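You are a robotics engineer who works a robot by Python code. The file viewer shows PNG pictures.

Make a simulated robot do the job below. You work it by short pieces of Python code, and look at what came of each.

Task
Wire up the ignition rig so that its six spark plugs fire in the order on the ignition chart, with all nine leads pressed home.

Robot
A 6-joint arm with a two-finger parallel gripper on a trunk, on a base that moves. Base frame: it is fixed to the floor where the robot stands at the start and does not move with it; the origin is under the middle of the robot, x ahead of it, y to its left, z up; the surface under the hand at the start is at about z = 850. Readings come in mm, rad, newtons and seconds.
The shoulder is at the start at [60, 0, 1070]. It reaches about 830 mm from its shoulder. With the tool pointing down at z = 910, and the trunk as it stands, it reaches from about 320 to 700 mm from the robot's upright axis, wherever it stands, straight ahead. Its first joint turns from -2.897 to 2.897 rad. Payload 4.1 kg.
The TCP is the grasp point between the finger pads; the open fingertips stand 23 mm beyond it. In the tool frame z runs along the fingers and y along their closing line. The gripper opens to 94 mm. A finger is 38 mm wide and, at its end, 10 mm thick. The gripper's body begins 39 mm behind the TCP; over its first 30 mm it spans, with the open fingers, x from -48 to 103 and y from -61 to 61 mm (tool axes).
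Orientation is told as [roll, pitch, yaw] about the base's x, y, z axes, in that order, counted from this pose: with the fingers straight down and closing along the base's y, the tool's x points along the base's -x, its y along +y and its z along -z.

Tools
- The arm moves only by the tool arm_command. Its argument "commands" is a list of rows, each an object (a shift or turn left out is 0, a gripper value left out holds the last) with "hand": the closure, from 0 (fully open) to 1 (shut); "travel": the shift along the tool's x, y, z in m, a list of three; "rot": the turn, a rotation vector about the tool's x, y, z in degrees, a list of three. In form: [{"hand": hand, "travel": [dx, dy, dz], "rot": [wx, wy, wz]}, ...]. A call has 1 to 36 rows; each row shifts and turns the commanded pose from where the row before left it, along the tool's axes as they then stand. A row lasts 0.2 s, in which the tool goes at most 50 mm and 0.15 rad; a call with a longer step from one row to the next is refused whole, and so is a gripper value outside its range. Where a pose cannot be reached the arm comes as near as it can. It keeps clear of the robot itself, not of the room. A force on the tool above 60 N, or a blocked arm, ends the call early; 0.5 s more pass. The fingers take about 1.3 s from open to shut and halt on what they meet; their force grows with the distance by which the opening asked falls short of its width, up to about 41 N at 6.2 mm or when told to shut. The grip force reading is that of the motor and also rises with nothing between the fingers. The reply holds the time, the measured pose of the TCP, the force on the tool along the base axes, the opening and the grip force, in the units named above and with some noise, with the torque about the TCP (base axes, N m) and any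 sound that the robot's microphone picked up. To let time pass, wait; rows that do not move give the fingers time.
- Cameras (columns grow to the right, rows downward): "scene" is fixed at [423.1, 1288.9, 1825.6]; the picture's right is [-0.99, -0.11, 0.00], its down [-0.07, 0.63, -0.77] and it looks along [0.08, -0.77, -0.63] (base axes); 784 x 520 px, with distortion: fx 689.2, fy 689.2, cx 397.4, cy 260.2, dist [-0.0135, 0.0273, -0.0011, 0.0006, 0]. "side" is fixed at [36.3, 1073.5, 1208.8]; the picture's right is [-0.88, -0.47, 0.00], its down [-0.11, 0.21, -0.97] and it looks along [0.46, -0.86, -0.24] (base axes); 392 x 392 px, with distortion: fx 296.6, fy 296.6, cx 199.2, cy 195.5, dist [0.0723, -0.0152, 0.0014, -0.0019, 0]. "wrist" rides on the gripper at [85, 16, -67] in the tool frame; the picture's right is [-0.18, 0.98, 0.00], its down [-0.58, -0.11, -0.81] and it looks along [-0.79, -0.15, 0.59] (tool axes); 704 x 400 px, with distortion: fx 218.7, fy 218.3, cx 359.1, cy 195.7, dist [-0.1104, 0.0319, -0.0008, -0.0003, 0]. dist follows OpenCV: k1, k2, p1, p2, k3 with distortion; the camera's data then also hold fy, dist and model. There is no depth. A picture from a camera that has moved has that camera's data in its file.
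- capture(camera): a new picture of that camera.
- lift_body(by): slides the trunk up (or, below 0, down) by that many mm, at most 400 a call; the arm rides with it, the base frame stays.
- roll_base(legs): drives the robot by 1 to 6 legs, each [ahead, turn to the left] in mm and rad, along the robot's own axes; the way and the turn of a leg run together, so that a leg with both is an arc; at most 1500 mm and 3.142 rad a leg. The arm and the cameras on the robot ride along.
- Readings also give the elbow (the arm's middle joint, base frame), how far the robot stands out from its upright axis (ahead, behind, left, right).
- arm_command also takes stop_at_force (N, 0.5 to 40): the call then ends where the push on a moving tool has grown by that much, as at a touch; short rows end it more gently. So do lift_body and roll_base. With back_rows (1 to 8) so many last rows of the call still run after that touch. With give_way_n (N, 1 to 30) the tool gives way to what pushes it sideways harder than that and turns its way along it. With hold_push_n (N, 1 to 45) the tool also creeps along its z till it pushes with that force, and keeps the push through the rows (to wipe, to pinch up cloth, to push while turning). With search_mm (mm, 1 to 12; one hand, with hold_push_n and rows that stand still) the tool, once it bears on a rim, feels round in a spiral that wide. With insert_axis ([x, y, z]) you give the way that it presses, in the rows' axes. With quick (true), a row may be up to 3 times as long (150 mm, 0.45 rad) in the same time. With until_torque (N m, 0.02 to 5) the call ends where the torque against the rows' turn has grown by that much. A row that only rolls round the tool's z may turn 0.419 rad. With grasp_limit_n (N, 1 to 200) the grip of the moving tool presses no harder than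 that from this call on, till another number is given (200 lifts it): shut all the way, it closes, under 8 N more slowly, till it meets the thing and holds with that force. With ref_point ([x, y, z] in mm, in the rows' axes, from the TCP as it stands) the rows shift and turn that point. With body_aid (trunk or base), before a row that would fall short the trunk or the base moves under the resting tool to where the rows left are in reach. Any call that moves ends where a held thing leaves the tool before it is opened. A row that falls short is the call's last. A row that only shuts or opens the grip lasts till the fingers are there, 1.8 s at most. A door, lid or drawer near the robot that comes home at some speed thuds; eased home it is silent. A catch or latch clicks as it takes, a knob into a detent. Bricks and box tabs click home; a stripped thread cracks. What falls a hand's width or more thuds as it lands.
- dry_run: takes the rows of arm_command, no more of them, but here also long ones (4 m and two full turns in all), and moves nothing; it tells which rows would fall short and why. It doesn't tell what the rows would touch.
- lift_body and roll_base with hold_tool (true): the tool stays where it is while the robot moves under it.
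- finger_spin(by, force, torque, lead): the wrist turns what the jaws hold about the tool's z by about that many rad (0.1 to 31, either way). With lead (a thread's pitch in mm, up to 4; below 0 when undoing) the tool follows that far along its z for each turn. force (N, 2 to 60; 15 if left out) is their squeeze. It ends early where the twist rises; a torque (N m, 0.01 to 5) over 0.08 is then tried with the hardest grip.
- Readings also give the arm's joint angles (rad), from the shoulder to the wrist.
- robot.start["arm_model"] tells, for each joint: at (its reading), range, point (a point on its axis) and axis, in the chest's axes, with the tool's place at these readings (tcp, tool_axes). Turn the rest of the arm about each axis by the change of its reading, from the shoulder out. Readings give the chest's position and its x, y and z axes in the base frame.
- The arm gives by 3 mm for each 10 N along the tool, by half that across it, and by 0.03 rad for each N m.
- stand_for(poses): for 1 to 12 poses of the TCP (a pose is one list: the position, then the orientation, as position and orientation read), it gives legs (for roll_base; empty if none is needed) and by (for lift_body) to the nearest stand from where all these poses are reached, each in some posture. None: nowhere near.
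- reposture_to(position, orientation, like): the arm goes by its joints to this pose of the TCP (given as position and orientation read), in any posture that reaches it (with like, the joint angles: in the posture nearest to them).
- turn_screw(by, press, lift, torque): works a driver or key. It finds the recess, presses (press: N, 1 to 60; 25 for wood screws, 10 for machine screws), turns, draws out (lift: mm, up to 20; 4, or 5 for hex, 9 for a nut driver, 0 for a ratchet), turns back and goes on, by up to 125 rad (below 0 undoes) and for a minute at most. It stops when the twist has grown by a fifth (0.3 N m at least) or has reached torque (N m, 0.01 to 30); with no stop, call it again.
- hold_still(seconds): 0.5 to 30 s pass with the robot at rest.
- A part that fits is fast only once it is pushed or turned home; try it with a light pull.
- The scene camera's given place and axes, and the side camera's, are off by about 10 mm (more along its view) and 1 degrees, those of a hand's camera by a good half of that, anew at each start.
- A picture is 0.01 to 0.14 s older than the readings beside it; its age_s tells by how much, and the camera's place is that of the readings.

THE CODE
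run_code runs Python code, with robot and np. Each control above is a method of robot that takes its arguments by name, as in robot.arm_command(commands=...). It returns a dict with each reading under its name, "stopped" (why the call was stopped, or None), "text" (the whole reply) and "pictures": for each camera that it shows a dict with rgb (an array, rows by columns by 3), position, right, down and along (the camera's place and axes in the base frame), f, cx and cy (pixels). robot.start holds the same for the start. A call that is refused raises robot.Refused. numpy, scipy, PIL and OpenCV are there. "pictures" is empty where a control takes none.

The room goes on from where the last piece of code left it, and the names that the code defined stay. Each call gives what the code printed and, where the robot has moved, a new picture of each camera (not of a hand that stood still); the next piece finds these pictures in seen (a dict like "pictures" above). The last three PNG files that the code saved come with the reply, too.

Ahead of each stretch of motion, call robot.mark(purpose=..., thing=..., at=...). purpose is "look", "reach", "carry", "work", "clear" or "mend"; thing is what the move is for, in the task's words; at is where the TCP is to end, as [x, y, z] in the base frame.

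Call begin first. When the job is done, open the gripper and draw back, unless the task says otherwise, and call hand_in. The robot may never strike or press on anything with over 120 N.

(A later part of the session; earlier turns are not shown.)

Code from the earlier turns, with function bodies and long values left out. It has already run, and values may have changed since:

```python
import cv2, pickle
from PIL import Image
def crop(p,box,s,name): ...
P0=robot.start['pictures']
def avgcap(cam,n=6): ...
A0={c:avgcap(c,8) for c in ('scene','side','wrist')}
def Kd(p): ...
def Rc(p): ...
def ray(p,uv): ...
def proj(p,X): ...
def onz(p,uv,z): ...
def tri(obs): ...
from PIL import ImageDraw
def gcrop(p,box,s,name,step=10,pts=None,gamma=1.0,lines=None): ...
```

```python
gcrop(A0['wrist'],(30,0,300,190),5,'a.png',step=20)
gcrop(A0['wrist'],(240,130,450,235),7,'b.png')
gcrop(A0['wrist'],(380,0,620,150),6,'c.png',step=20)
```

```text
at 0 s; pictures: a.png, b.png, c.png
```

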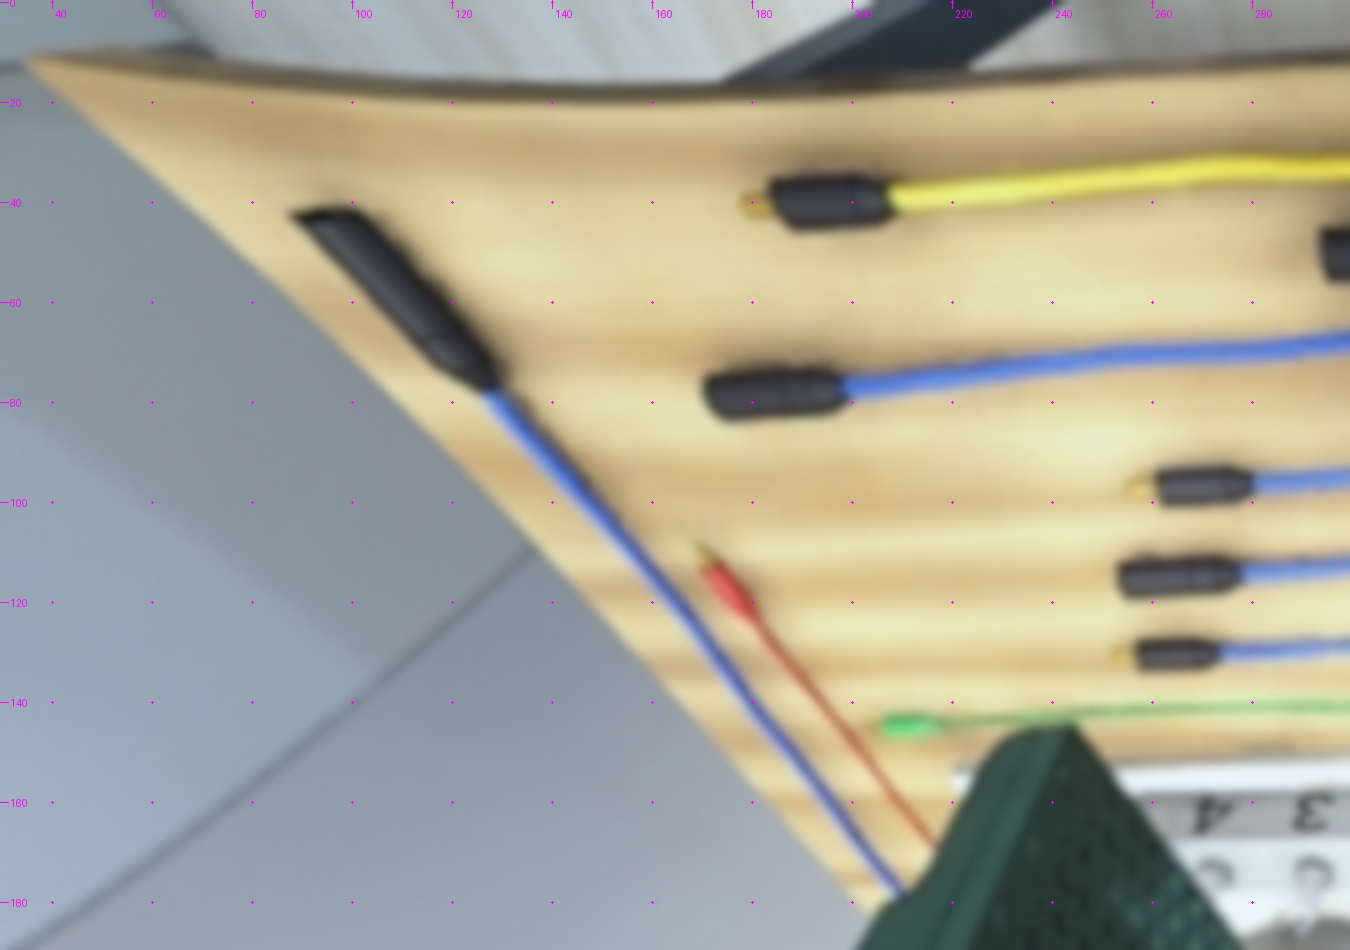

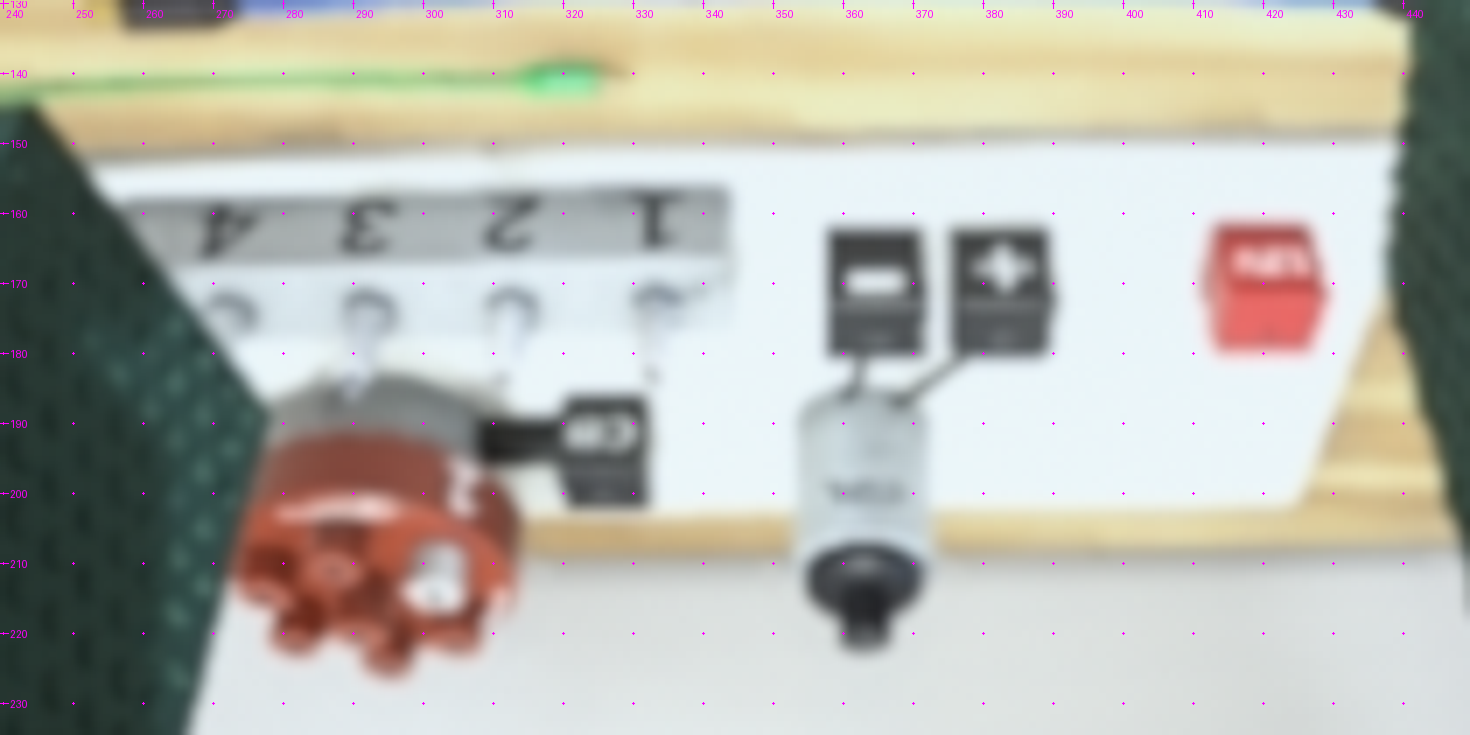

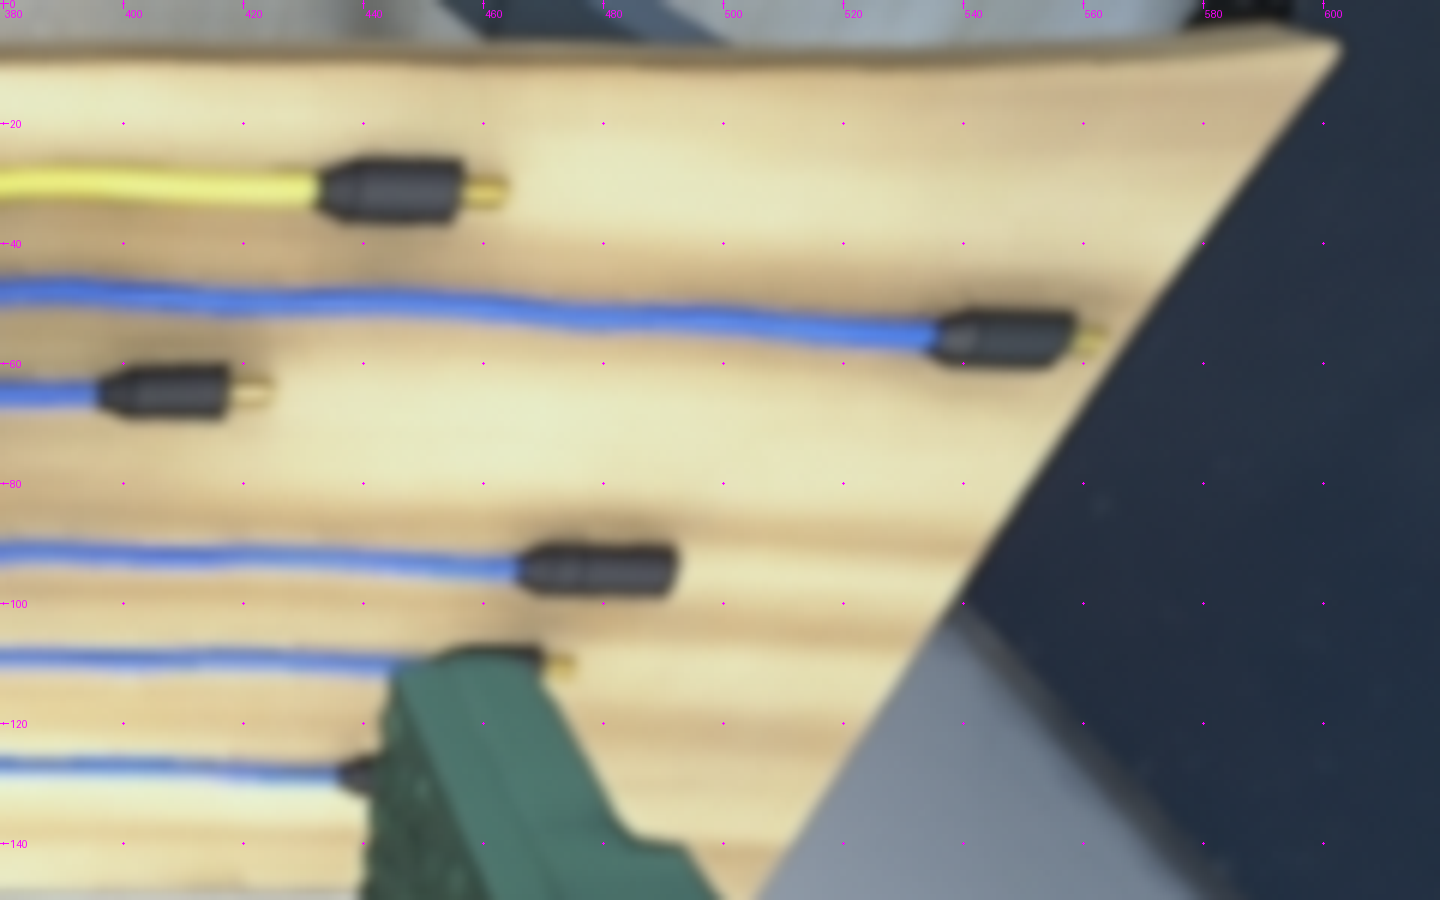

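```python
from scipy.optimize import least_squares
from scipy.spatial.transform import Rotation as Rot
obs0={
'scene':{'tc_pn':(471,484.3),'b_pf':(236.3,348.8),'b_pn':(343.3,371.7),'b_mn':(416.8,208.3),'12V':(324.3,331.1),'plus':(340.5,299.2),'minus':(347.7,285.2),'CB':(323.1,245.9),'coil':(301.0,250.9),
 'T1':(338.7,211.9),'T2':(322.5,209.1),'T3':(320,200),'T4':(332.6,193.5),'T5':(348.3,195.8),'T6':(351.6,205),'TC':(335.3,199.9),
 'p1':(368.9,252),'p2':(375.7,238.3),'p3':(382.7,225.3),'p4':(388.8,213),'p5':(395,201),'p6':(400.7,189),
 'B5pin':(438,464),'Ypp':(478.5,384.3),'B4pin':(456.5,358.7),'B2pin':(393.4,399.5),'B3cap':(410.5,410.8),'B1cap':(372.2,384.8),
 'B5capn':(485.5,303.8),'B4capn':(489.3,235.5),'Ymn':(510.8,252.5),'B3pinn':(457.8,269),'B2capn':(441.6,261.5),'B1pinn':(427,252.7),
 'B5pinn':(445.3,440.5),'Ypn':(483.6,365),'B4pinn':(461.5,340.5),'B3capn':(417.8,388.2),'B2pinn':(401,377.8),'B1capn':(380.8,364),
 'Gp':(399.6,278),'Gm':(429.4,210),'Rn':(464,206.3),'Rf':(360.8,191.1),'B6capn':(501.3,204.5),'B6pinn':(366,181.5)},
'side':{'tc_pn':(147.3,305.8),'tc_mn':(297.7,211.8),'b_pn':(125.7,242),'b_mn':(226,203.7),'coil':(140.6,189.3),'T1':(174.8,184.7),'p1':(177.5,197.5),'p6':(216.2,186.8),
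 'B5pin':(134.7,288.7),'Ypp':(200,261.3),'B4pin':(196.7,249.3),'B2pin':(141.7,255.8),'B3cap':(145.3,262),'B1cap':(135.3,249.3),'B5pinn':(152,279.3),'Ypn':(211,255.3),'B4pinn':(206.7,244.3),'B3capn':(160,255.3),'B2pinn':(154.7,250),'B1capn':(149.7,243.7),
 'Gp':(195,220.2),'Gm':(233,205.3),'Rn':(253.7,206.5),'B6capn':(276,208.3),'B5capn':(235.5,234.5),'B4capn':(259.5,215.2),'Ymn':(268.3,222.3)},
'wrist':{'tc_pn':(603.5,7.5),'tc_mn':(33.5,11.5),'b_pf':(425,202.3),'b_mn':(220,153.8),'12V':(421.2,177.2),'plus':(382.5,178.2),'minus':(364.7,178.2),'CB':(325.8,200),'coil':(362.9,220.5),'T1':(301.8,214.5),'T6':(287.2,211.2),
 'p1':(332.8,183.3),'p2':(311.3,184),'p3':(290.3,184.7),'B5pin':(563,56.5),'Ypp':(464,31.3),'B4pin':(424.8,65),'B2pin':(475,110.5),'B3cap':(492,94.7),'B5pinn':(535,55.5),'Ypn':(432.3,31),'B4pinn':(395.5,65),'B3capn':(465.3,94.2),'B1capn':(435.7,128.7),
 'Ymn':(207.5,39),'B4capn':(198.7,77),'B3pinn':(280.3,96.3),'B2capn':(278,114.2),'B1pinn':(273.5,130.2),'Gp':(320,141),'Gm':(211.3,144.7),'Rn':(175,117.3),'B6capn':(127.5,78)}}
def adj(p,x):
    q=dict(p); R=Rot.from_rotvec(x[3:6]).as_matrix()@Rc(p)
    q['position']=np.array(p['position'])+x[:3]; q['right'],q['down'],q['along']=R.T; return q
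names=sorted({k for c in obs0 for k in obs0[c]})
zpri={}
for n in names:
    if n.startswith('tc'): zpri[n]=(850,2)
    elif n[0] in 'BY': zpri[n]=(858,2)
    elif n[0] in 'GR': zpri[n]=(855,2)
X0=[]
for n in names:
    o=[(A0[c],obs0[c][n]) for c in obs0 if n in obs0[c]]
    X0.append(tri(o)[0] if len(o)>1 else onz(o[0][0],o[0][1],zpri.get(n,(940,))[0]))
X0=np.array(X0); cams=['scene','side','wrist']; ix={n:i for i,n in enumerate(names)}
def res(x):
    X=x[18:].reshape(-1,3); r=[]
    for i,c in enumerate(cams):
        q=adj(A0[c],x[6*i:6*i+6]); ks=list(obs0[c])
        r+=list(((proj(q,X[[ix[k] for k in ks]])-np.array([obs0[c][k] for k in ks]))/0.5).ravel())
        s=(8,.012) if c!='wrist' else (4,.007)
        r+=list(x[6*i:6*i+3]/s[0])+list(x[6*i+3:6*i+6]/s[1])
    for n,(z,s) in zpri.items(): r.append((X[ix[n],2]-z)/s)
    for g in (['T1','T2','T3','T4','T5','T6'],['p1','p2','p3','p4','p5','p6'],['12V','plus','minus','CB'],['b_pf','b_pn','b_mn']):
        z=X[[ix[k] for k in g],2]; r+=list((z-z.mean())/0.3)
    r+=list((X[ix['TC'],:2]-X[[ix['T%d'%i] for i in range(1,7)],:2].mean(0))/.3)
    return np.array(r)
s=least_squares(res,np.r_[np.zeros(18),X0.ravel()],loss='soft_l1',x_scale=np.r_[np.tile([1,1,1,.002,.002,.002],3),np.ones(X0.size)])
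print(s.cost,s.x[:18].reshape(3,6).round(4))
W={n:s.x[18:].reshape(-1,3)[ix[n]] for n in names}
camx={c:s.x[6*i:6*i+6] for i,c in enumerate(cams)}
np.set_printoptions(suppress=True,precision=2,linewidth=150)
for n in names: print(n,W[n].round(1),[(c[:2],(proj(adj(A0[c],camx[c]),W[n])-obs0[c][n]).round(1).tolist()) for c in cams if n in obs0[c]])
```

```text
17.5337926832472 [[-3.2740e-01  9.0017e+00  3.7550e-01 -1.3900e-02  2.0000e-04 -1.8000e-03]
 [-7.3860e-01 -5.2064e+00  1.7513e+00 -5.7000e-03  1.5000e-02 -7.0000e-04]
 [ 2.6610e-01 -4.0610e-01 -3.2693e+00 -6.0000e-04  2.2000e-03 -1.4000e-03]]
12V [658.7 372.1 898.9] [('sc', [0.1, 0.3]), ('wr', [-0.2, 0.2])]
B1cap [555.7 459.7 857.9] [('sc', [-0.0, 0.1]), ('si', [0.1, -0.1])]
B1capn [546.1 407.3 858.2] [('sc', [0.0, 0.2]), ('si', [-0.1, -0.4]), ('wr', [-0.2, -0.1])]
B1pinn [483.5  53.9 857.9] [('sc', [-0.0, -0.1]), ('wr', [0.0, -0.0])]
B2capn [448.4  82.5 857.7] [('sc', [0.1, -0.0]), ('wr', [0.0, 0.1])]
B2pin [513.1 487.2 857.1] [('sc', [0.2, -0.8]), ('si', [-0.5, 0.7]), ('wr', [0.1, 0.0])]
B2pinn [504.8 437.5 858.2] [('sc', [-0.1, 0.1]), ('si', [0.2, -0.1])]
B3cap [480.  512.6 859. ] [('sc', [0.1, -0.2]), ('si', [-0.2, 0.4]), ('wr', [-0.0, 0.1])]
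B3capn [471.6 459.3 858.4] [('sc', [-0.0, 0.0]), ('si', [0.1, 0.0]), ('wr', [-0.0, -0.0])]
B3pinn [411.6 105.7 858.2] [('sc', [-0.1, -0.1]), ('wr', [0.0, -0.1])]
B4capn [341.7 -27.4 858.2] [('sc', [0.1, -0.1]), ('si', [0.3, 0.3]), ('wr', [0.1, 0.1])]
B4pin [403.8 378.6 859. ] [('sc', [0.1, -0.0]), ('si', [-0.3, 0.1]), ('wr', [-0.1, -0.0])]
B4pinn [396.1 328.3 858.1] [('sc', [-0.0, 0.2]), ('si', [0.1, -0.2]), ('wr', [-0.0, -0.0])]
B5capn [349.5 214.9 858.4] [('sc', [0.1, -0.1]), ('si', [-0.1, 0.3])]
B5pin [425.2 618.4 858.4] [('sc', [0.1, 0.3]), ('si', [-0.0, -0.4]), ('wr', [-0.1, -0.0])]
B5pinn [415.9 569.3 857.8] [('sc', [-0.1, 0.0]), ('si', [0.1, -0.1]), ('wr', [0.0, -0.0])]
B6capn [ 313.2 -161.9  858.4] [('sc', [-0.5, -0.1]), ('si', [-0.4, -0.1]), ('wr', [-0.0, -0.4])]
B6pinn [ 664.7 -232.9  858. ] [('sc', [-0.0, -0.0])]
CB [711.2 107.8 898.9] [('sc', [0.1, 0.3]), ('wr', [-0.1, 0.5])]
Gm [ 490.3 -121.6  855.4] [('sc', [-0.2, 0.1]), ('si', [0.1, -0.1]), ('wr', [-0.1, -0.1])]
Gp [536.9 145.1 854.3] [('sc', [0.1, -0.3]), ('si', [-0.1, 0.2]), ('wr', [0.1, 0.0])]
Rf [ 672.3 -190.1  855. ] [('sc', [-0.0, 0.0])]
Rn [ 404.7 -149.   854.9] [('sc', [0.1, -0.1]), ('si', [0.1, 0.1]), ('wr', [0.1, 0.0])]
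T1 [682.1  56.5 957.9] [('sc', [0.1, -0.0]), ('si', [-0.2, 0.0]), ('wr', [-0.0, 0.1])]
T2 [720.1  49.6 957.9] [('sc', [-0.0, 0.0])]
T3 [732.6  14.2 957.9] [('sc', [-0.0, 0.0])]
T4 [709.  -15.5 957.9] [('sc', [-0.0, 0.0])]
T5 [671.5  -9.8 957.9] [('sc', [-0.0, 0.0])]
T6 [658.4  26.  957.9] [('sc', [-0.1, -0.1]), ('wr', [0.1, -0.3])]
TC [695.6  20.2 964.8] [('sc', [0.1, -0.0])]
Ymn [292.3  32.2 857.2] [('sc', [0.2, 0.0]), ('si', [-0.1, -0.1]), ('wr', [0.0, 0.1])]
Ypn [352.6 389.2 858.2] [('sc', [-0.2, 0.1]), ('si', [0.1, -0.2]), ('wr', [-0.0, -0.1])]
Ypp [360.7 438.9 858.9] [('sc', [0.3, 0.2]), ('si', [-0.0, 0.1]), ('wr', [-0.1, 0.2])]
b_mn [ 521.  -118.1  859.1] [('sc', [0.1, 0.6]), ('si', [0.4, -0.1]), ('wr', [-0.1, 0.7])]
b_pf [830.1 398.  859.1] [('sc', [-0.1, -0.0]), ('wr', [-0.0, -0.7])]
b_pn [613.4 434.4 859.1] [('sc', [0.1, 0.0]), ('si', [-0.1, -0.2])]
coil [733.5 210.7 962.7] [('sc', [-0.0, 0.1]), ('si', [0.0, -0.2]), ('wr', [-0.1, 0.0])]
minus [636.1 233.2 898.9] [('sc', [-0.0, -0.0]), ('wr', [0.0, -0.0])]
p1 [600.2 164.1 935.4] [('sc', [0.1, -0.1]), ('si', [0.2, 0.7]), ('wr', [0.1, 0.4])]
p2 [592.2 114.5 935.4] [('sc', [0.1, -0.1]), ('wr', [0.1, 0.1])]
p3 [583.6  65.2 935.4] [('sc', [-0.2, -0.1]), ('wr', [0.0, -0.3])]
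p4 [575.2  16.6 935.4] [('sc', [0.0, -0.0])]
p5 [566.4 -33.6 935.4] [('sc', [0.0, -0.0])]
p6 [558.6 -86.3 935.4] [('sc', [-0.0, -0.0]), ('si', [0.1, 0.4])]
plus [643.8 277.1 898.9] [('sc', [-0.1, -0.2]), ('wr', [0.1, -0.2])]
tc_mn [ 228.6 -197.6  849. ] [('si', [0.0, -0.5]), ('wr', [0.0, -0.0])]
tc_pn [370.9 644.  848.9] [('sc', [-0.6, -0.1]), ('si', [0.4, 0.1]), ('wr', [0.1, -0.0])]
at 0 s; pictures: none, as the robot has not moved
```

```python
SC=adj(A0['scene'],camx['scene']); SD=adj(A0['side'],camx['side'])
R0=np.diag([-1.,1,-1])
def Rof(o): return Rot.from_euler('xyz',o).as_matrix()@R0
rd=A0['scene']['rd']; Tp=np.array(rd['position']); TR=Rof(rd['orientation'])
def box(x0,x1,y0,y1,z0,z1):
    c=np.array([[x,y,z] for x in(x0,x1) for y in (y0,y1) for z in (z0,z1)],float)
    return [c[[i,j]] for i in range(8) for j in range(i) if bin(i^j).count('1')==1]
L=box(-19,19,47,57,-39,23)+box(-19,19,-57,-47,-39,23)+box(-48,103,-61,61,-69,-39)
gcrop(SC,(490,50,630,225),7,'a.png',step=0,gamma=.55,lines=[proj(SC,l@TR.T+Tp) for l in L])
gcrop(SD,(220,30,310,150),10,'b.png',step=0,gamma=.55,lines=[proj(SD,l@TR.T+Tp) for l in L])
gcrop(SC,(490,50,630,225),7,'c.png',step=0,gamma=.55)
```

```text
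Traceback (most recent call last):
  File "code7", line 5, in <module>
    rd=A0['scene']['rd']; Tp=np.array(rd['position']); TR=Rof(rd['orientation'])
                                      ~~^^^^^^^^^^^^
KeyError: 'position'
at 0 s; pictures: none, as the robot has not moved
```

```python
print(A0['scene']['rd'])
rd=robot.start; Tp=np.array(rd['position']); TR=Rof(rd['orientation'])
def box(x0,x1,y0,y1,z0,z1):
    c=np.array([[x,y,z] for x in(x0,x1) for y in (y0,y1) for z in (z0,z1)],float)
    return [c[[i,j]] for i in range(8) for j in range(i) if bin(i^j).count('1')==1]
L=box(-19,19,47,57,-39,23)+box(-19,19,-57,-47,-39,23)+box(-48,103,-61,61,-69,-39)
gcrop(SC,(490,50,630,225),7,'a.png',step=0,gamma=.55,lines=[proj(SC,l@TR.T+Tp) for l in L])
gcrop(SD,(220,30,310,150),10,'b.png',step=0,gamma=.55,lines=[proj(SD,l@TR.T+Tp) for l in L])
gcrop(SC,(490,50,630,225),7,'c.png',step=0,gamma=.55)
```

```text
{'stopped': None, 'text': 'taken', 'taken': ''}
at 0 s; pictures: a.png, b.png, c.png
```

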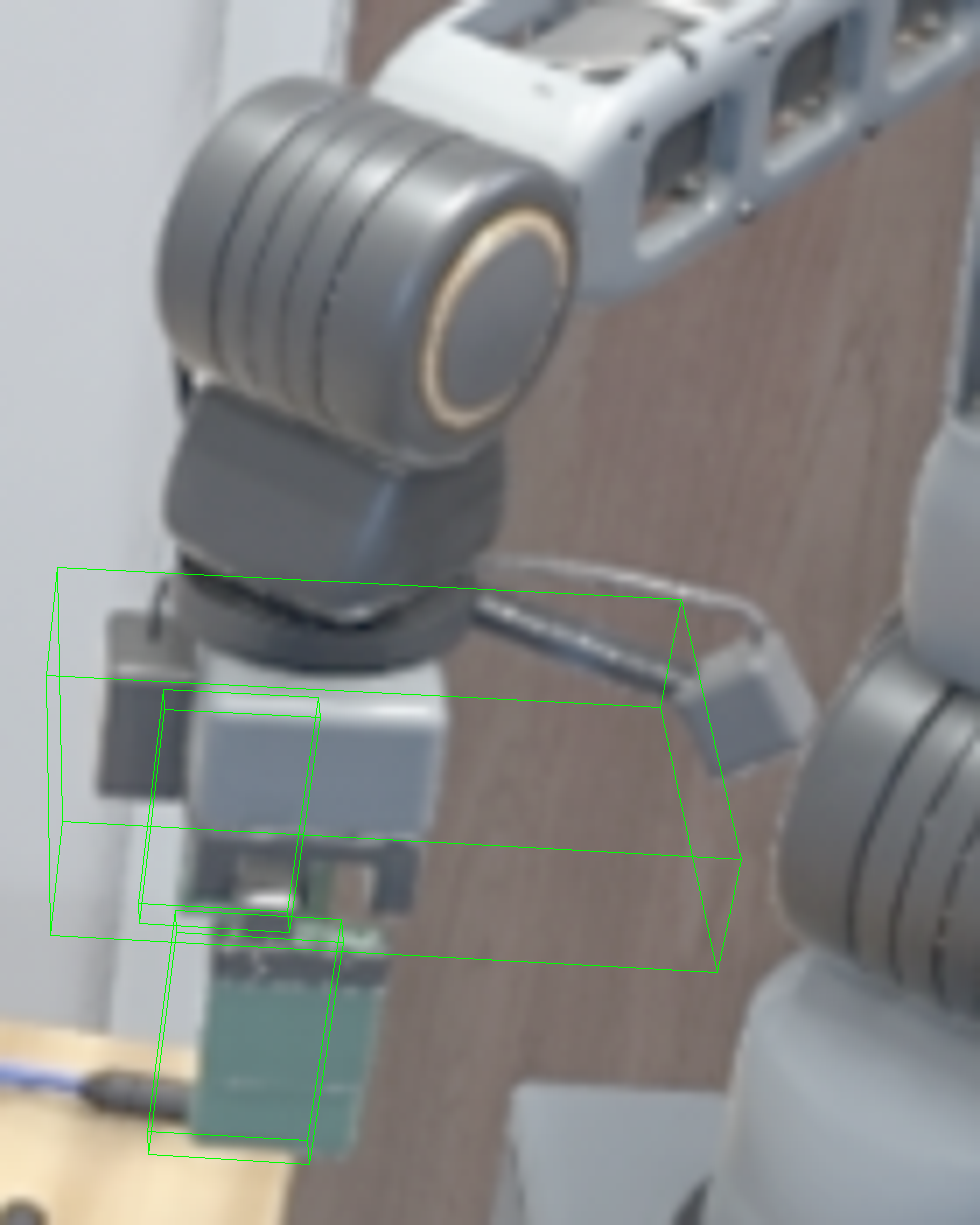

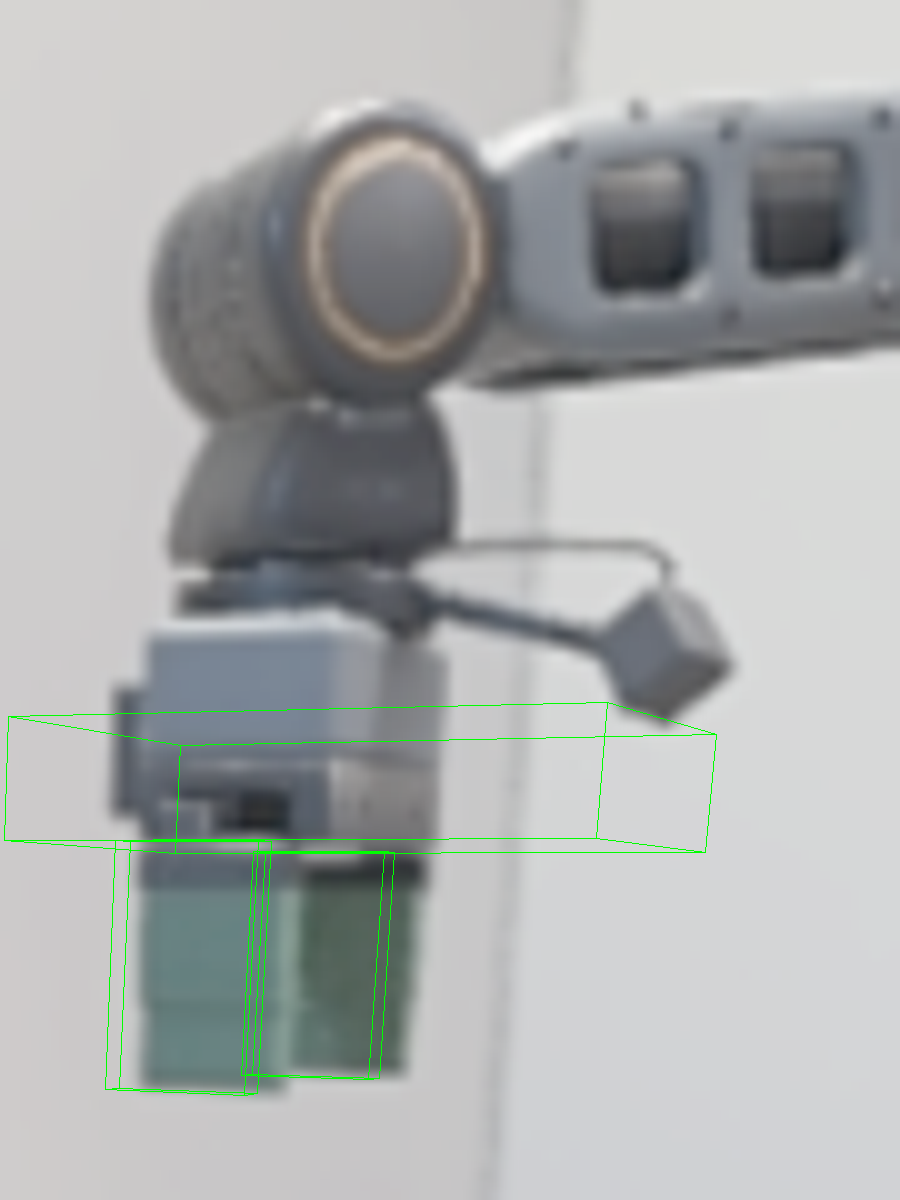

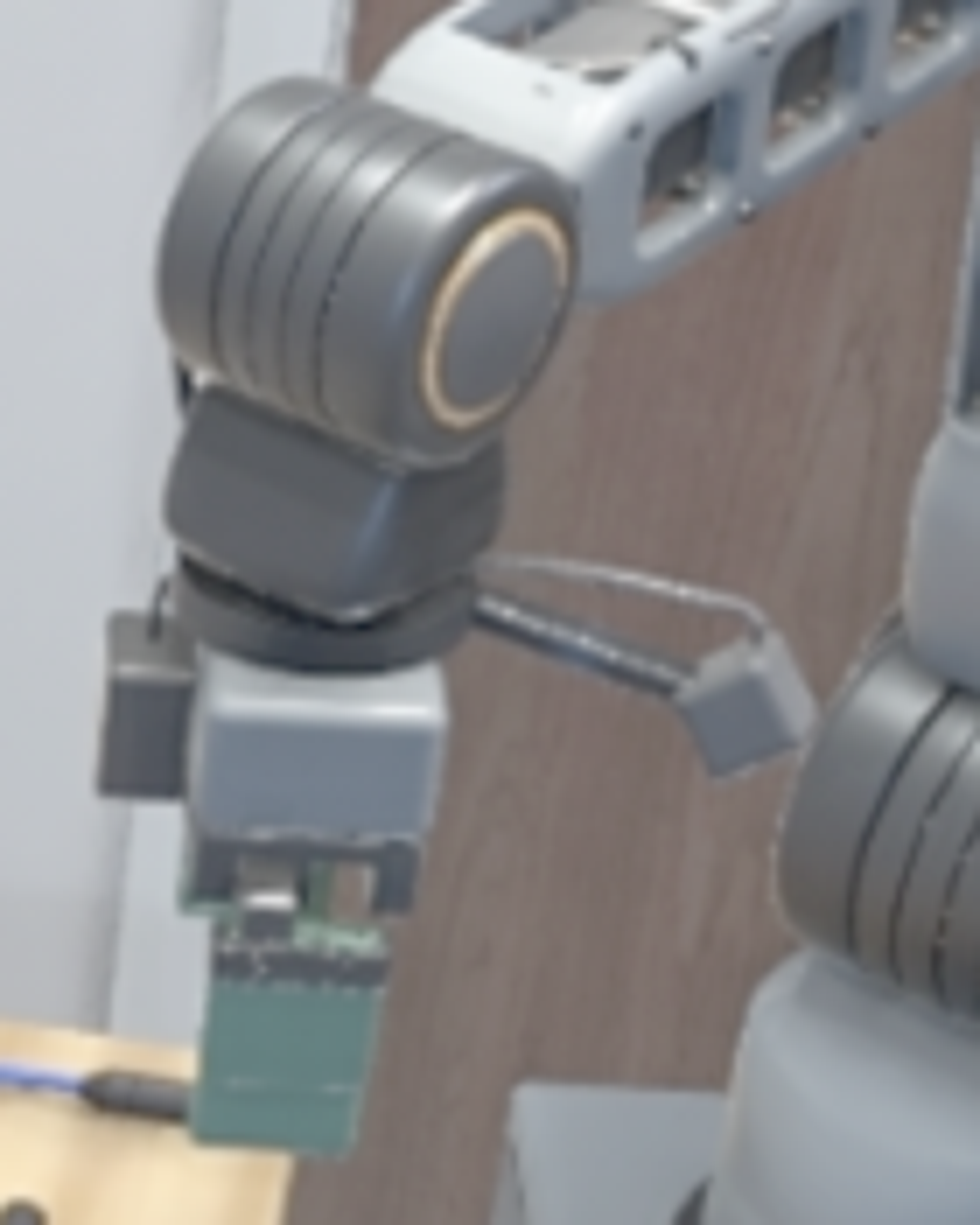

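```python
Wp=A0['wrist']
Lf=box(-19,19,46.9,56.9,-39,23)+box(-19,19,-56.9,-46.9,-39,23)
def dens(l,n=10): return np.linspace(l[0],l[1],n)
gcrop(Wp,(150,95,560,290),3.6,'a.png',step=0,gamma=.6,lines=[proj(Wp,dens(l)@TR.T+Tp) for l in Lf])
gcrop(SC,(505,165,560,220),18,'b.png',step=5,gamma=.6)
gcrop(SD,(225,100,275,145),18,'c.png',step=5,gamma=.6)
for c in [(19,46.9,23),(-19,46.9,23),(19,-46.9,23),(-19,-46.9,23),(19,56.9,23),(-19,56.9,23)]:
    X=TR@np.array(c)+Tp; print(c,proj(Wp,X),proj(SC,X),proj(SD,X))
print(TR.T@(Wp['position']-Tp), TR.T@Rc(Wp))
```

```text
(19, 46.9, 23) [446.1  116.99] [533.48 212.44] [245.27 138.89]
(-19, 46.9, 23) [438.61 170.21] [510.63 211.07] [231.46 138.33]
(19, -46.9, 23) [265.43 144.87] [530.87 182.7 ] [256.38 137.49]
(-19, -46.9, 23) [294.08 187.63] [509.39 181.48] [243.62 137.03]
(19, 56.9, 23) [467.19 114.32] [533.77 215.83] [243.94 139.05]
(-19, 56.9, 23) [455.13 168.31] [510.77 214.45] [230.02 138.49]
[ 85.1   16.97 -67.28] [[-0.18 -0.58 -0.79]
 [ 0.98 -0.11 -0.15]
 [ 0.   -0.81  0.59]]
at 0 s; pictures: a.png, b.png, c.png
```

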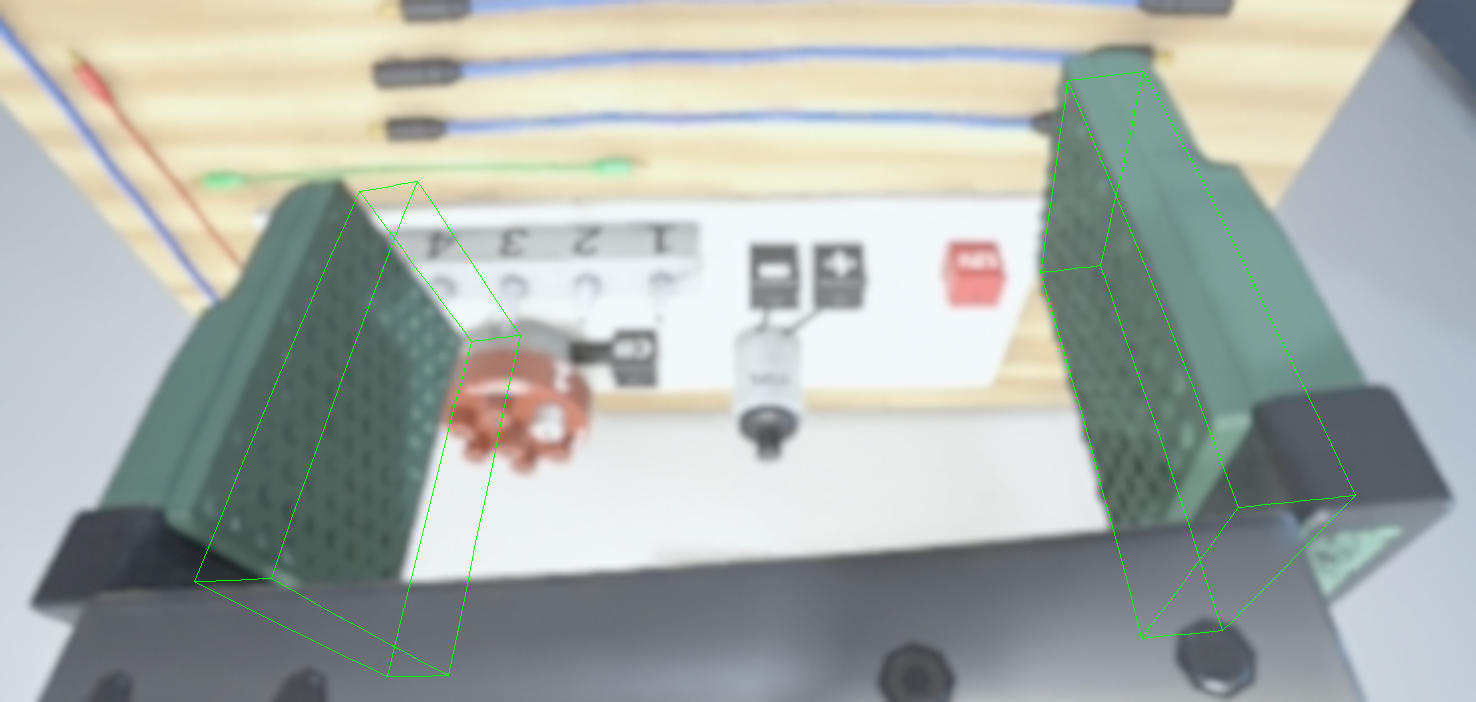

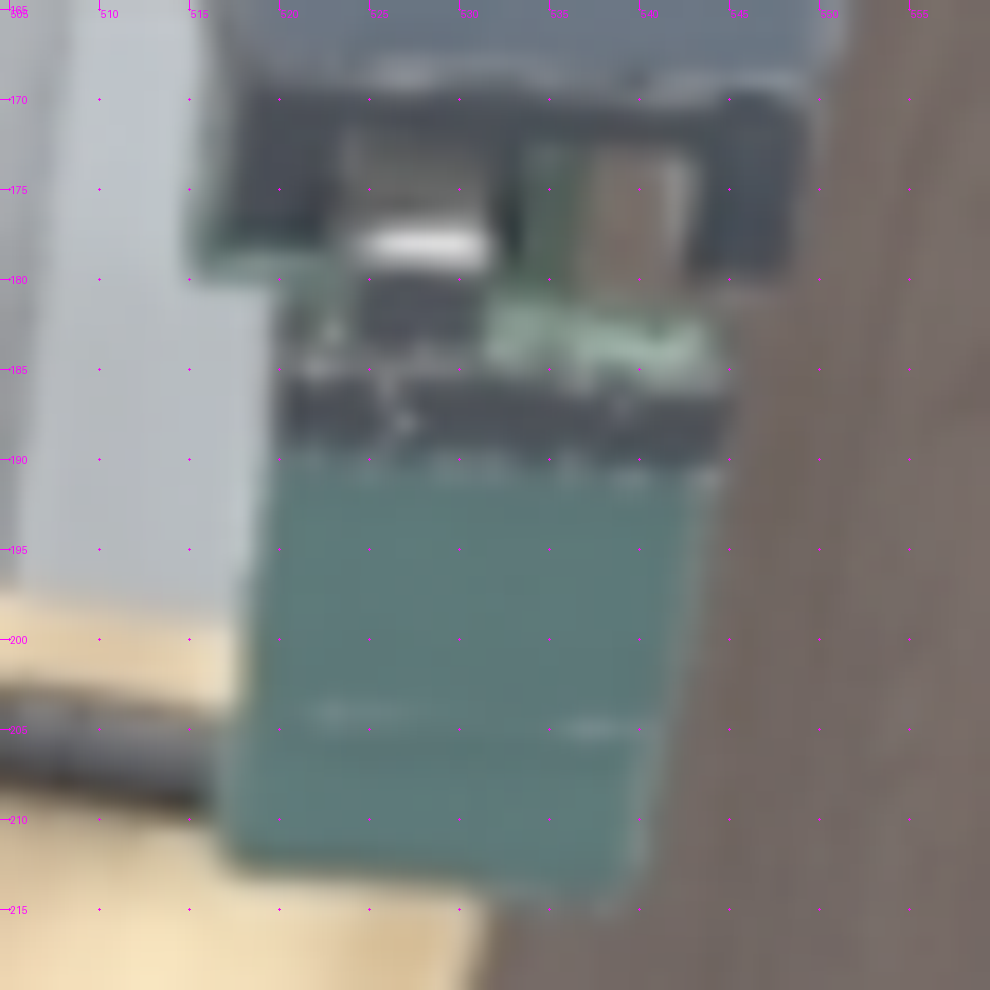

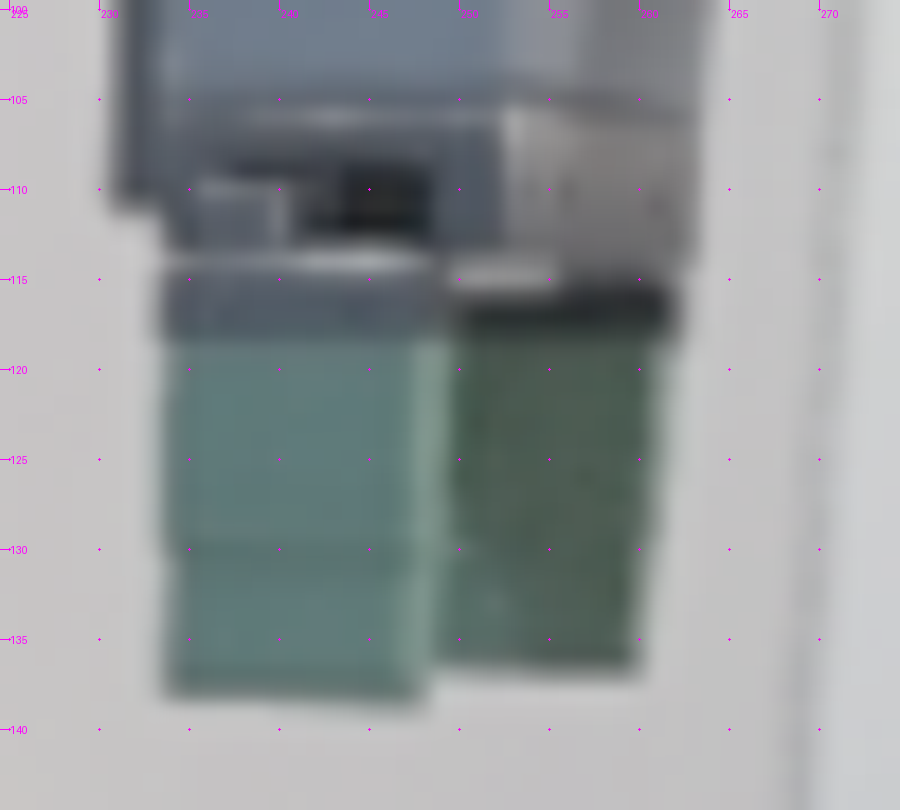

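```python
gcrop(Wp,(200,130,300,230),10,'a.png',step=10,gamma=.6)
gcrop(Wp,(420,95,520,195),10,'b.png',step=10,gamma=.6)
gcrop(SC,(480,170,784,520),3.2,'c.png',step=20,gamma=.6)
```

```text
at 0 s; pictures: a.png, b.png, c.png
```

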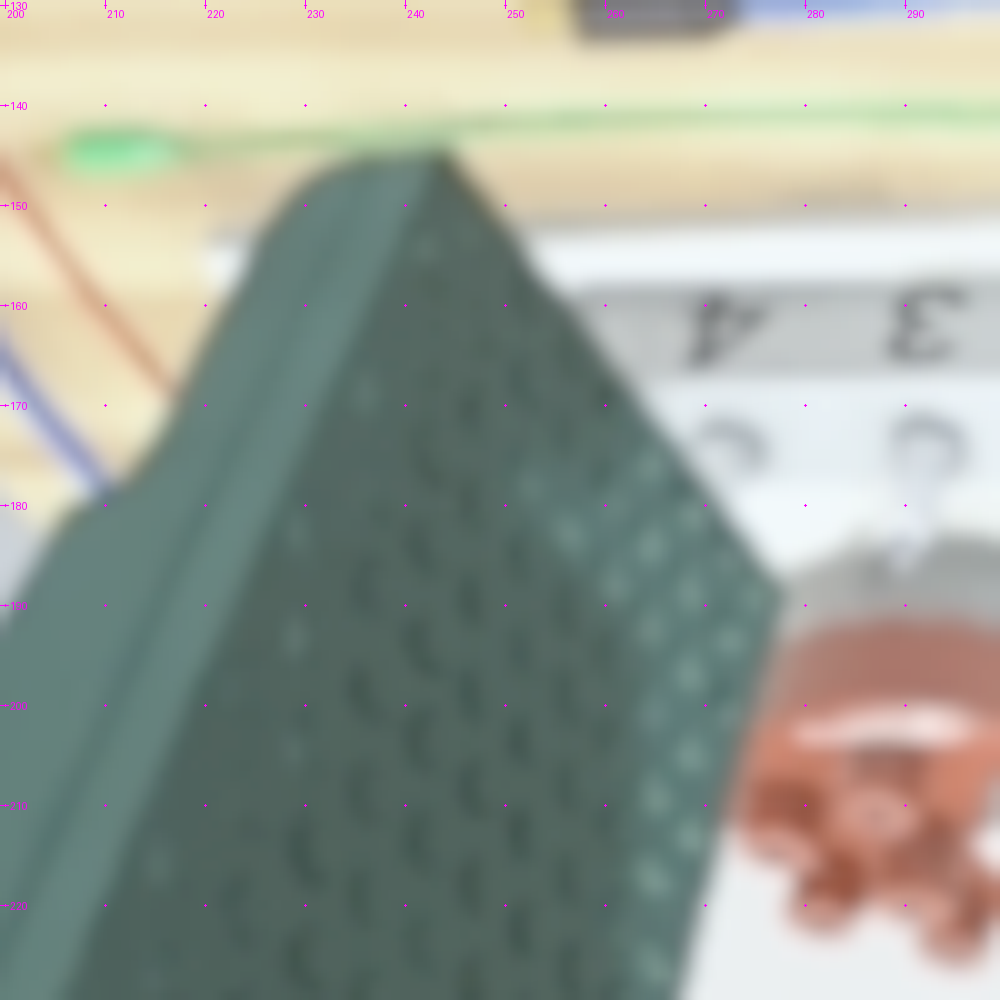

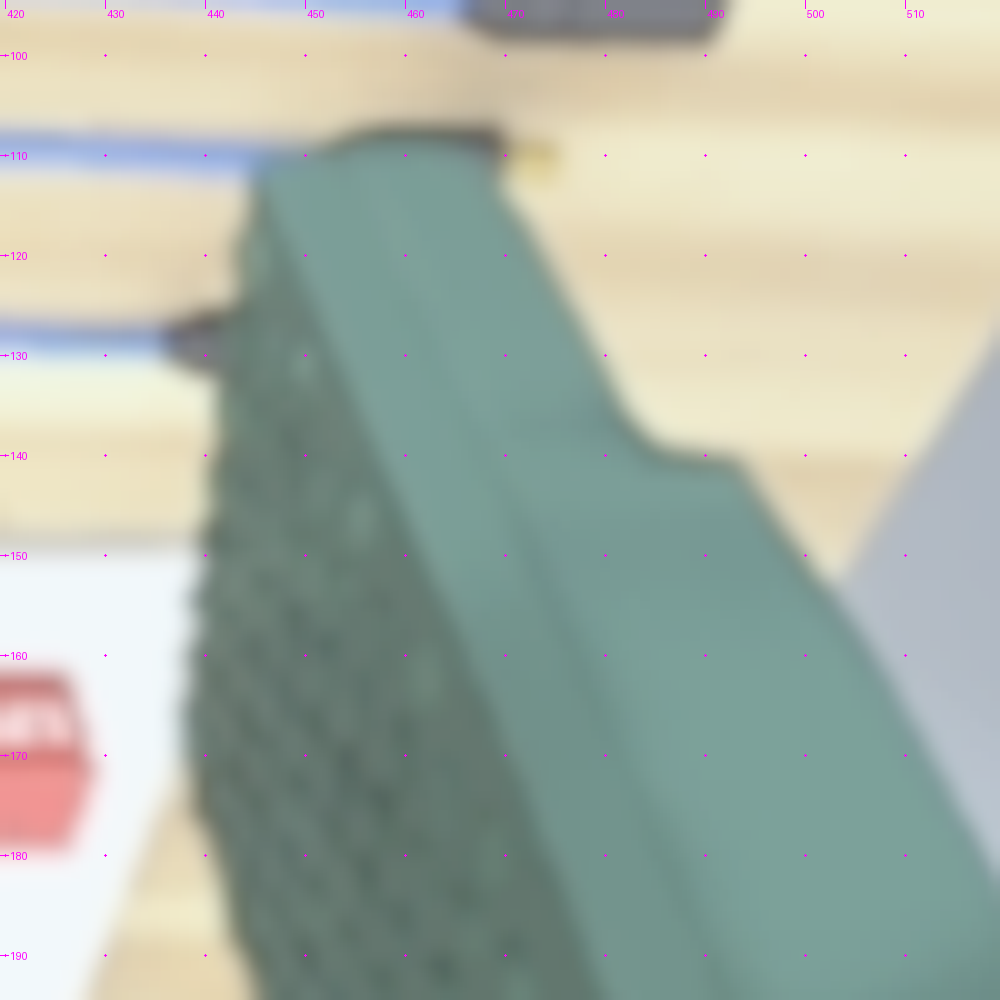

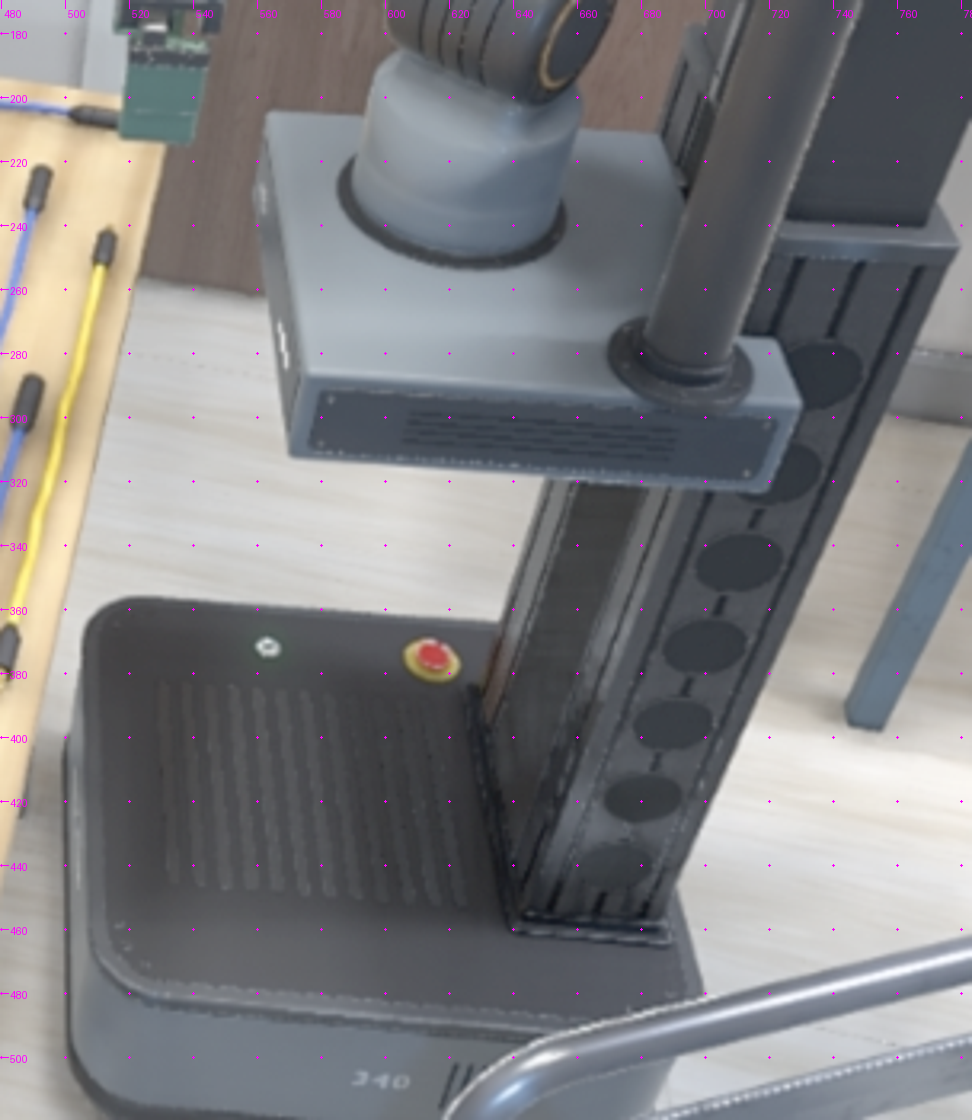

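```python
for i in range(3):
    p=robot.capture(camera='wrist')['pictures']['wrist']; print(p['position'],np.round(p['right'],4).tolist(),np.round(p['along'],4).tolist())
print(P0['wrist']['position'])
fing={'wrist':[((19,-46.9,23),(244,143.7)),((-19,-46.9,23),(278.3,188.5)),((19,46.9,23),(444.7,110.7)),((-19,46.9,23),(437.5,171.5))],
      'scene':[((-19,54,23),(516.5,213)),((19,54,23),(539.7,214.5)),((-19,-46.9,23),(514.8,180.3))],
      'side':[((-19,54,23),(233.4,138.5)),((19,46.9,23),(248.5,139.1)),((19,-46.9,23),(260.2,137.3))]}
def res2(x):
    r=list(res(x))
    for i,c in enumerate(cams):
        q=adj(A0[c],x[6*i:6*i+6])
        for X,uv in fing[c]: r+=list((proj(q,TR@np.array(X)+Tp)-uv)/(.5 if c!='wrist' else .8))
    return np.array(r)
s2=least_squares(res2,s.x,loss='soft_l1',f_scale=2,x_scale=np.r_[np.tile([1,1,1,.002,.002,.002],3),np.ones(X0.size)])
print(s2.cost);print(np.round(s2.x[:18].reshape(3,6)*[1,1,1,57.3,57.3,57.3],2))
print(res2(s2.x)[-20:])
W={n:s2.x[18:].reshape(-1,3)[ix[n]] for n in names}
camx={c:s2.x[6*i:6*i+6] for i,c in enumerate(cams)}
for n in names: print(n,W[n].round(1),end='; ')
SC=adj(A0['scene'],camx['scene']); SD=adj(A0['side'],camx['side']); WC=adj(A0['wrist'],camx['wrist'])
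print(TR.T@(WC['position']-Tp))
print('platform',tri([(SC,(575,286)),(SD,(297,230))]), tri([(SC,(570,312)),(SD,(295,253))]))
print(onz(SC,(563,204.5),905), onz(SC,(503,450),230),onz(SC,(505,365),230), onz(SC,(171,413),850),onz(SC,(332,172),850))
print(onz(SD,(271,390),300))
try:
    import mujoco; print('mj')
except Exception as e: print(e)
import os; print(os.cpu_count())
```

```text
[ 228.2  296.2 1259.9] [0.1837, 0.983, 0.0008] [0.7929, -0.1478, -0.5912]
[ 228.2  296.2 1259.9] [0.1837, 0.983, 0.0008] [0.7929, -0.1478, -0.5912]
[ 228.2  296.2 1259.9] [0.1837, 0.983, 0.0008] [0.7929, -0.1478, -0.5912]
[ 228.2  296.2 1259.9]
30.81903241994177
[[ 5.6   1.98  1.05 -0.47  0.12  0.15]
 [ 2.76 -8.6   3.88 -0.13  0.91  0.44]
 [ 9.37  3.89 -8.8  -0.14 -0.13  0.13]]
[-0.01 -0.41 -0.2  -0.45  0.53  0.26  0.71 -0.36  0.45 -0.65 -0.67 -0.06  0.16 -1.13  1.43  1.24  0.08  0.44 -1.04 -0.59]
12V [665.5 376.3 898.5]; B1cap [562.9 462.6 858. ]; B1capn [553.4 410.8 858.2]; B1pinn [492.7  60.8 857.8]; B2capn [457.6  89.1 857.7]; B2pin [520.2 489.7 857. ]; B2pinn [512.3 440.2 858.3]; B3cap [487.3 514.5 859. ]; B3capn [479.1 461.8 858.5]; B3pinn [421.  112.  858.4]; B4capn [352.3 -19.6 858.5]; B4pin [412.  381.6 859.3]; B4pinn [404.5 331.9 858.5]; B5capn [358.7 218.8 858.5]; B5pin [432.4 618.8 858. ]; B5pinn [423.3 570.1 857.6]; B6capn [ 324.6 -152.8  858.5]; B6pinn [ 673.4 -220.2  858. ]; CB [718.7 114.8 898.4]; Gm [ 500.2 -113.1  855.1]; Gp [545.3 151.3 854.3]; Rf [ 680.9 -178.1  855. ]; Rn [ 415.3 -140.2  854.8]; T1 [690.2  63.7 956.8]; T2 [727.9  57.2 956.8]; T3 [740.4  22.4 956.8]; T4 [717.   -7.  956.8]; T5 [679.8  -1.7 956.8]; T6 [666.7  33.4 956.8]; TC [703.7  28.  963.7]; Ymn [303.1  39.4 857.7]; Ypn [361.1 391.7 858.6]; Ypp [369.  440.8 859.2]; b_mn [ 530.5 -109.4  859.1]; b_pf [836.1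 403.  859.1]; b_pn [620.5 438.  859.1]; coil [740.7 216.9 962. ]; minus [643.6 238.7 898.5]; p1 [608.3 170.1 934.8]; p2 [600.4 121.  934.7]; p3 [592.1  72.1 934.8]; p4 [584.   24.2 934.8]; p5 [575.5 -25.3 934.8]; p6 [567.9 -77.2 934.8]; plus [651.1 282.2 898.5]; tc_mn [ 241.3 -188.6  848.9]; tc_pn [378.6 643.6 848.4]; [ 75.73  20.84 -58.48]
platform (array([178.34, 188.82, 899.83]), [array([ 0.7, -0.5]), array([-0.5,  0.3])]) (array([177.35, 188.86, 826.55]), [array([ 0.4, -0.3]), array([-0.3,  0.2])])
[182.87 -99.42 905.  ] [259.63 117.3  230.  ] [ 250.46 -200.12  230.  ] [909.34 560.24 850.  ] [ 772.93 -269.19  850.  ]
[219.05 175.68 300.  ]
mj
2
at 0 s; pictures: none, as the robot has not moved
```

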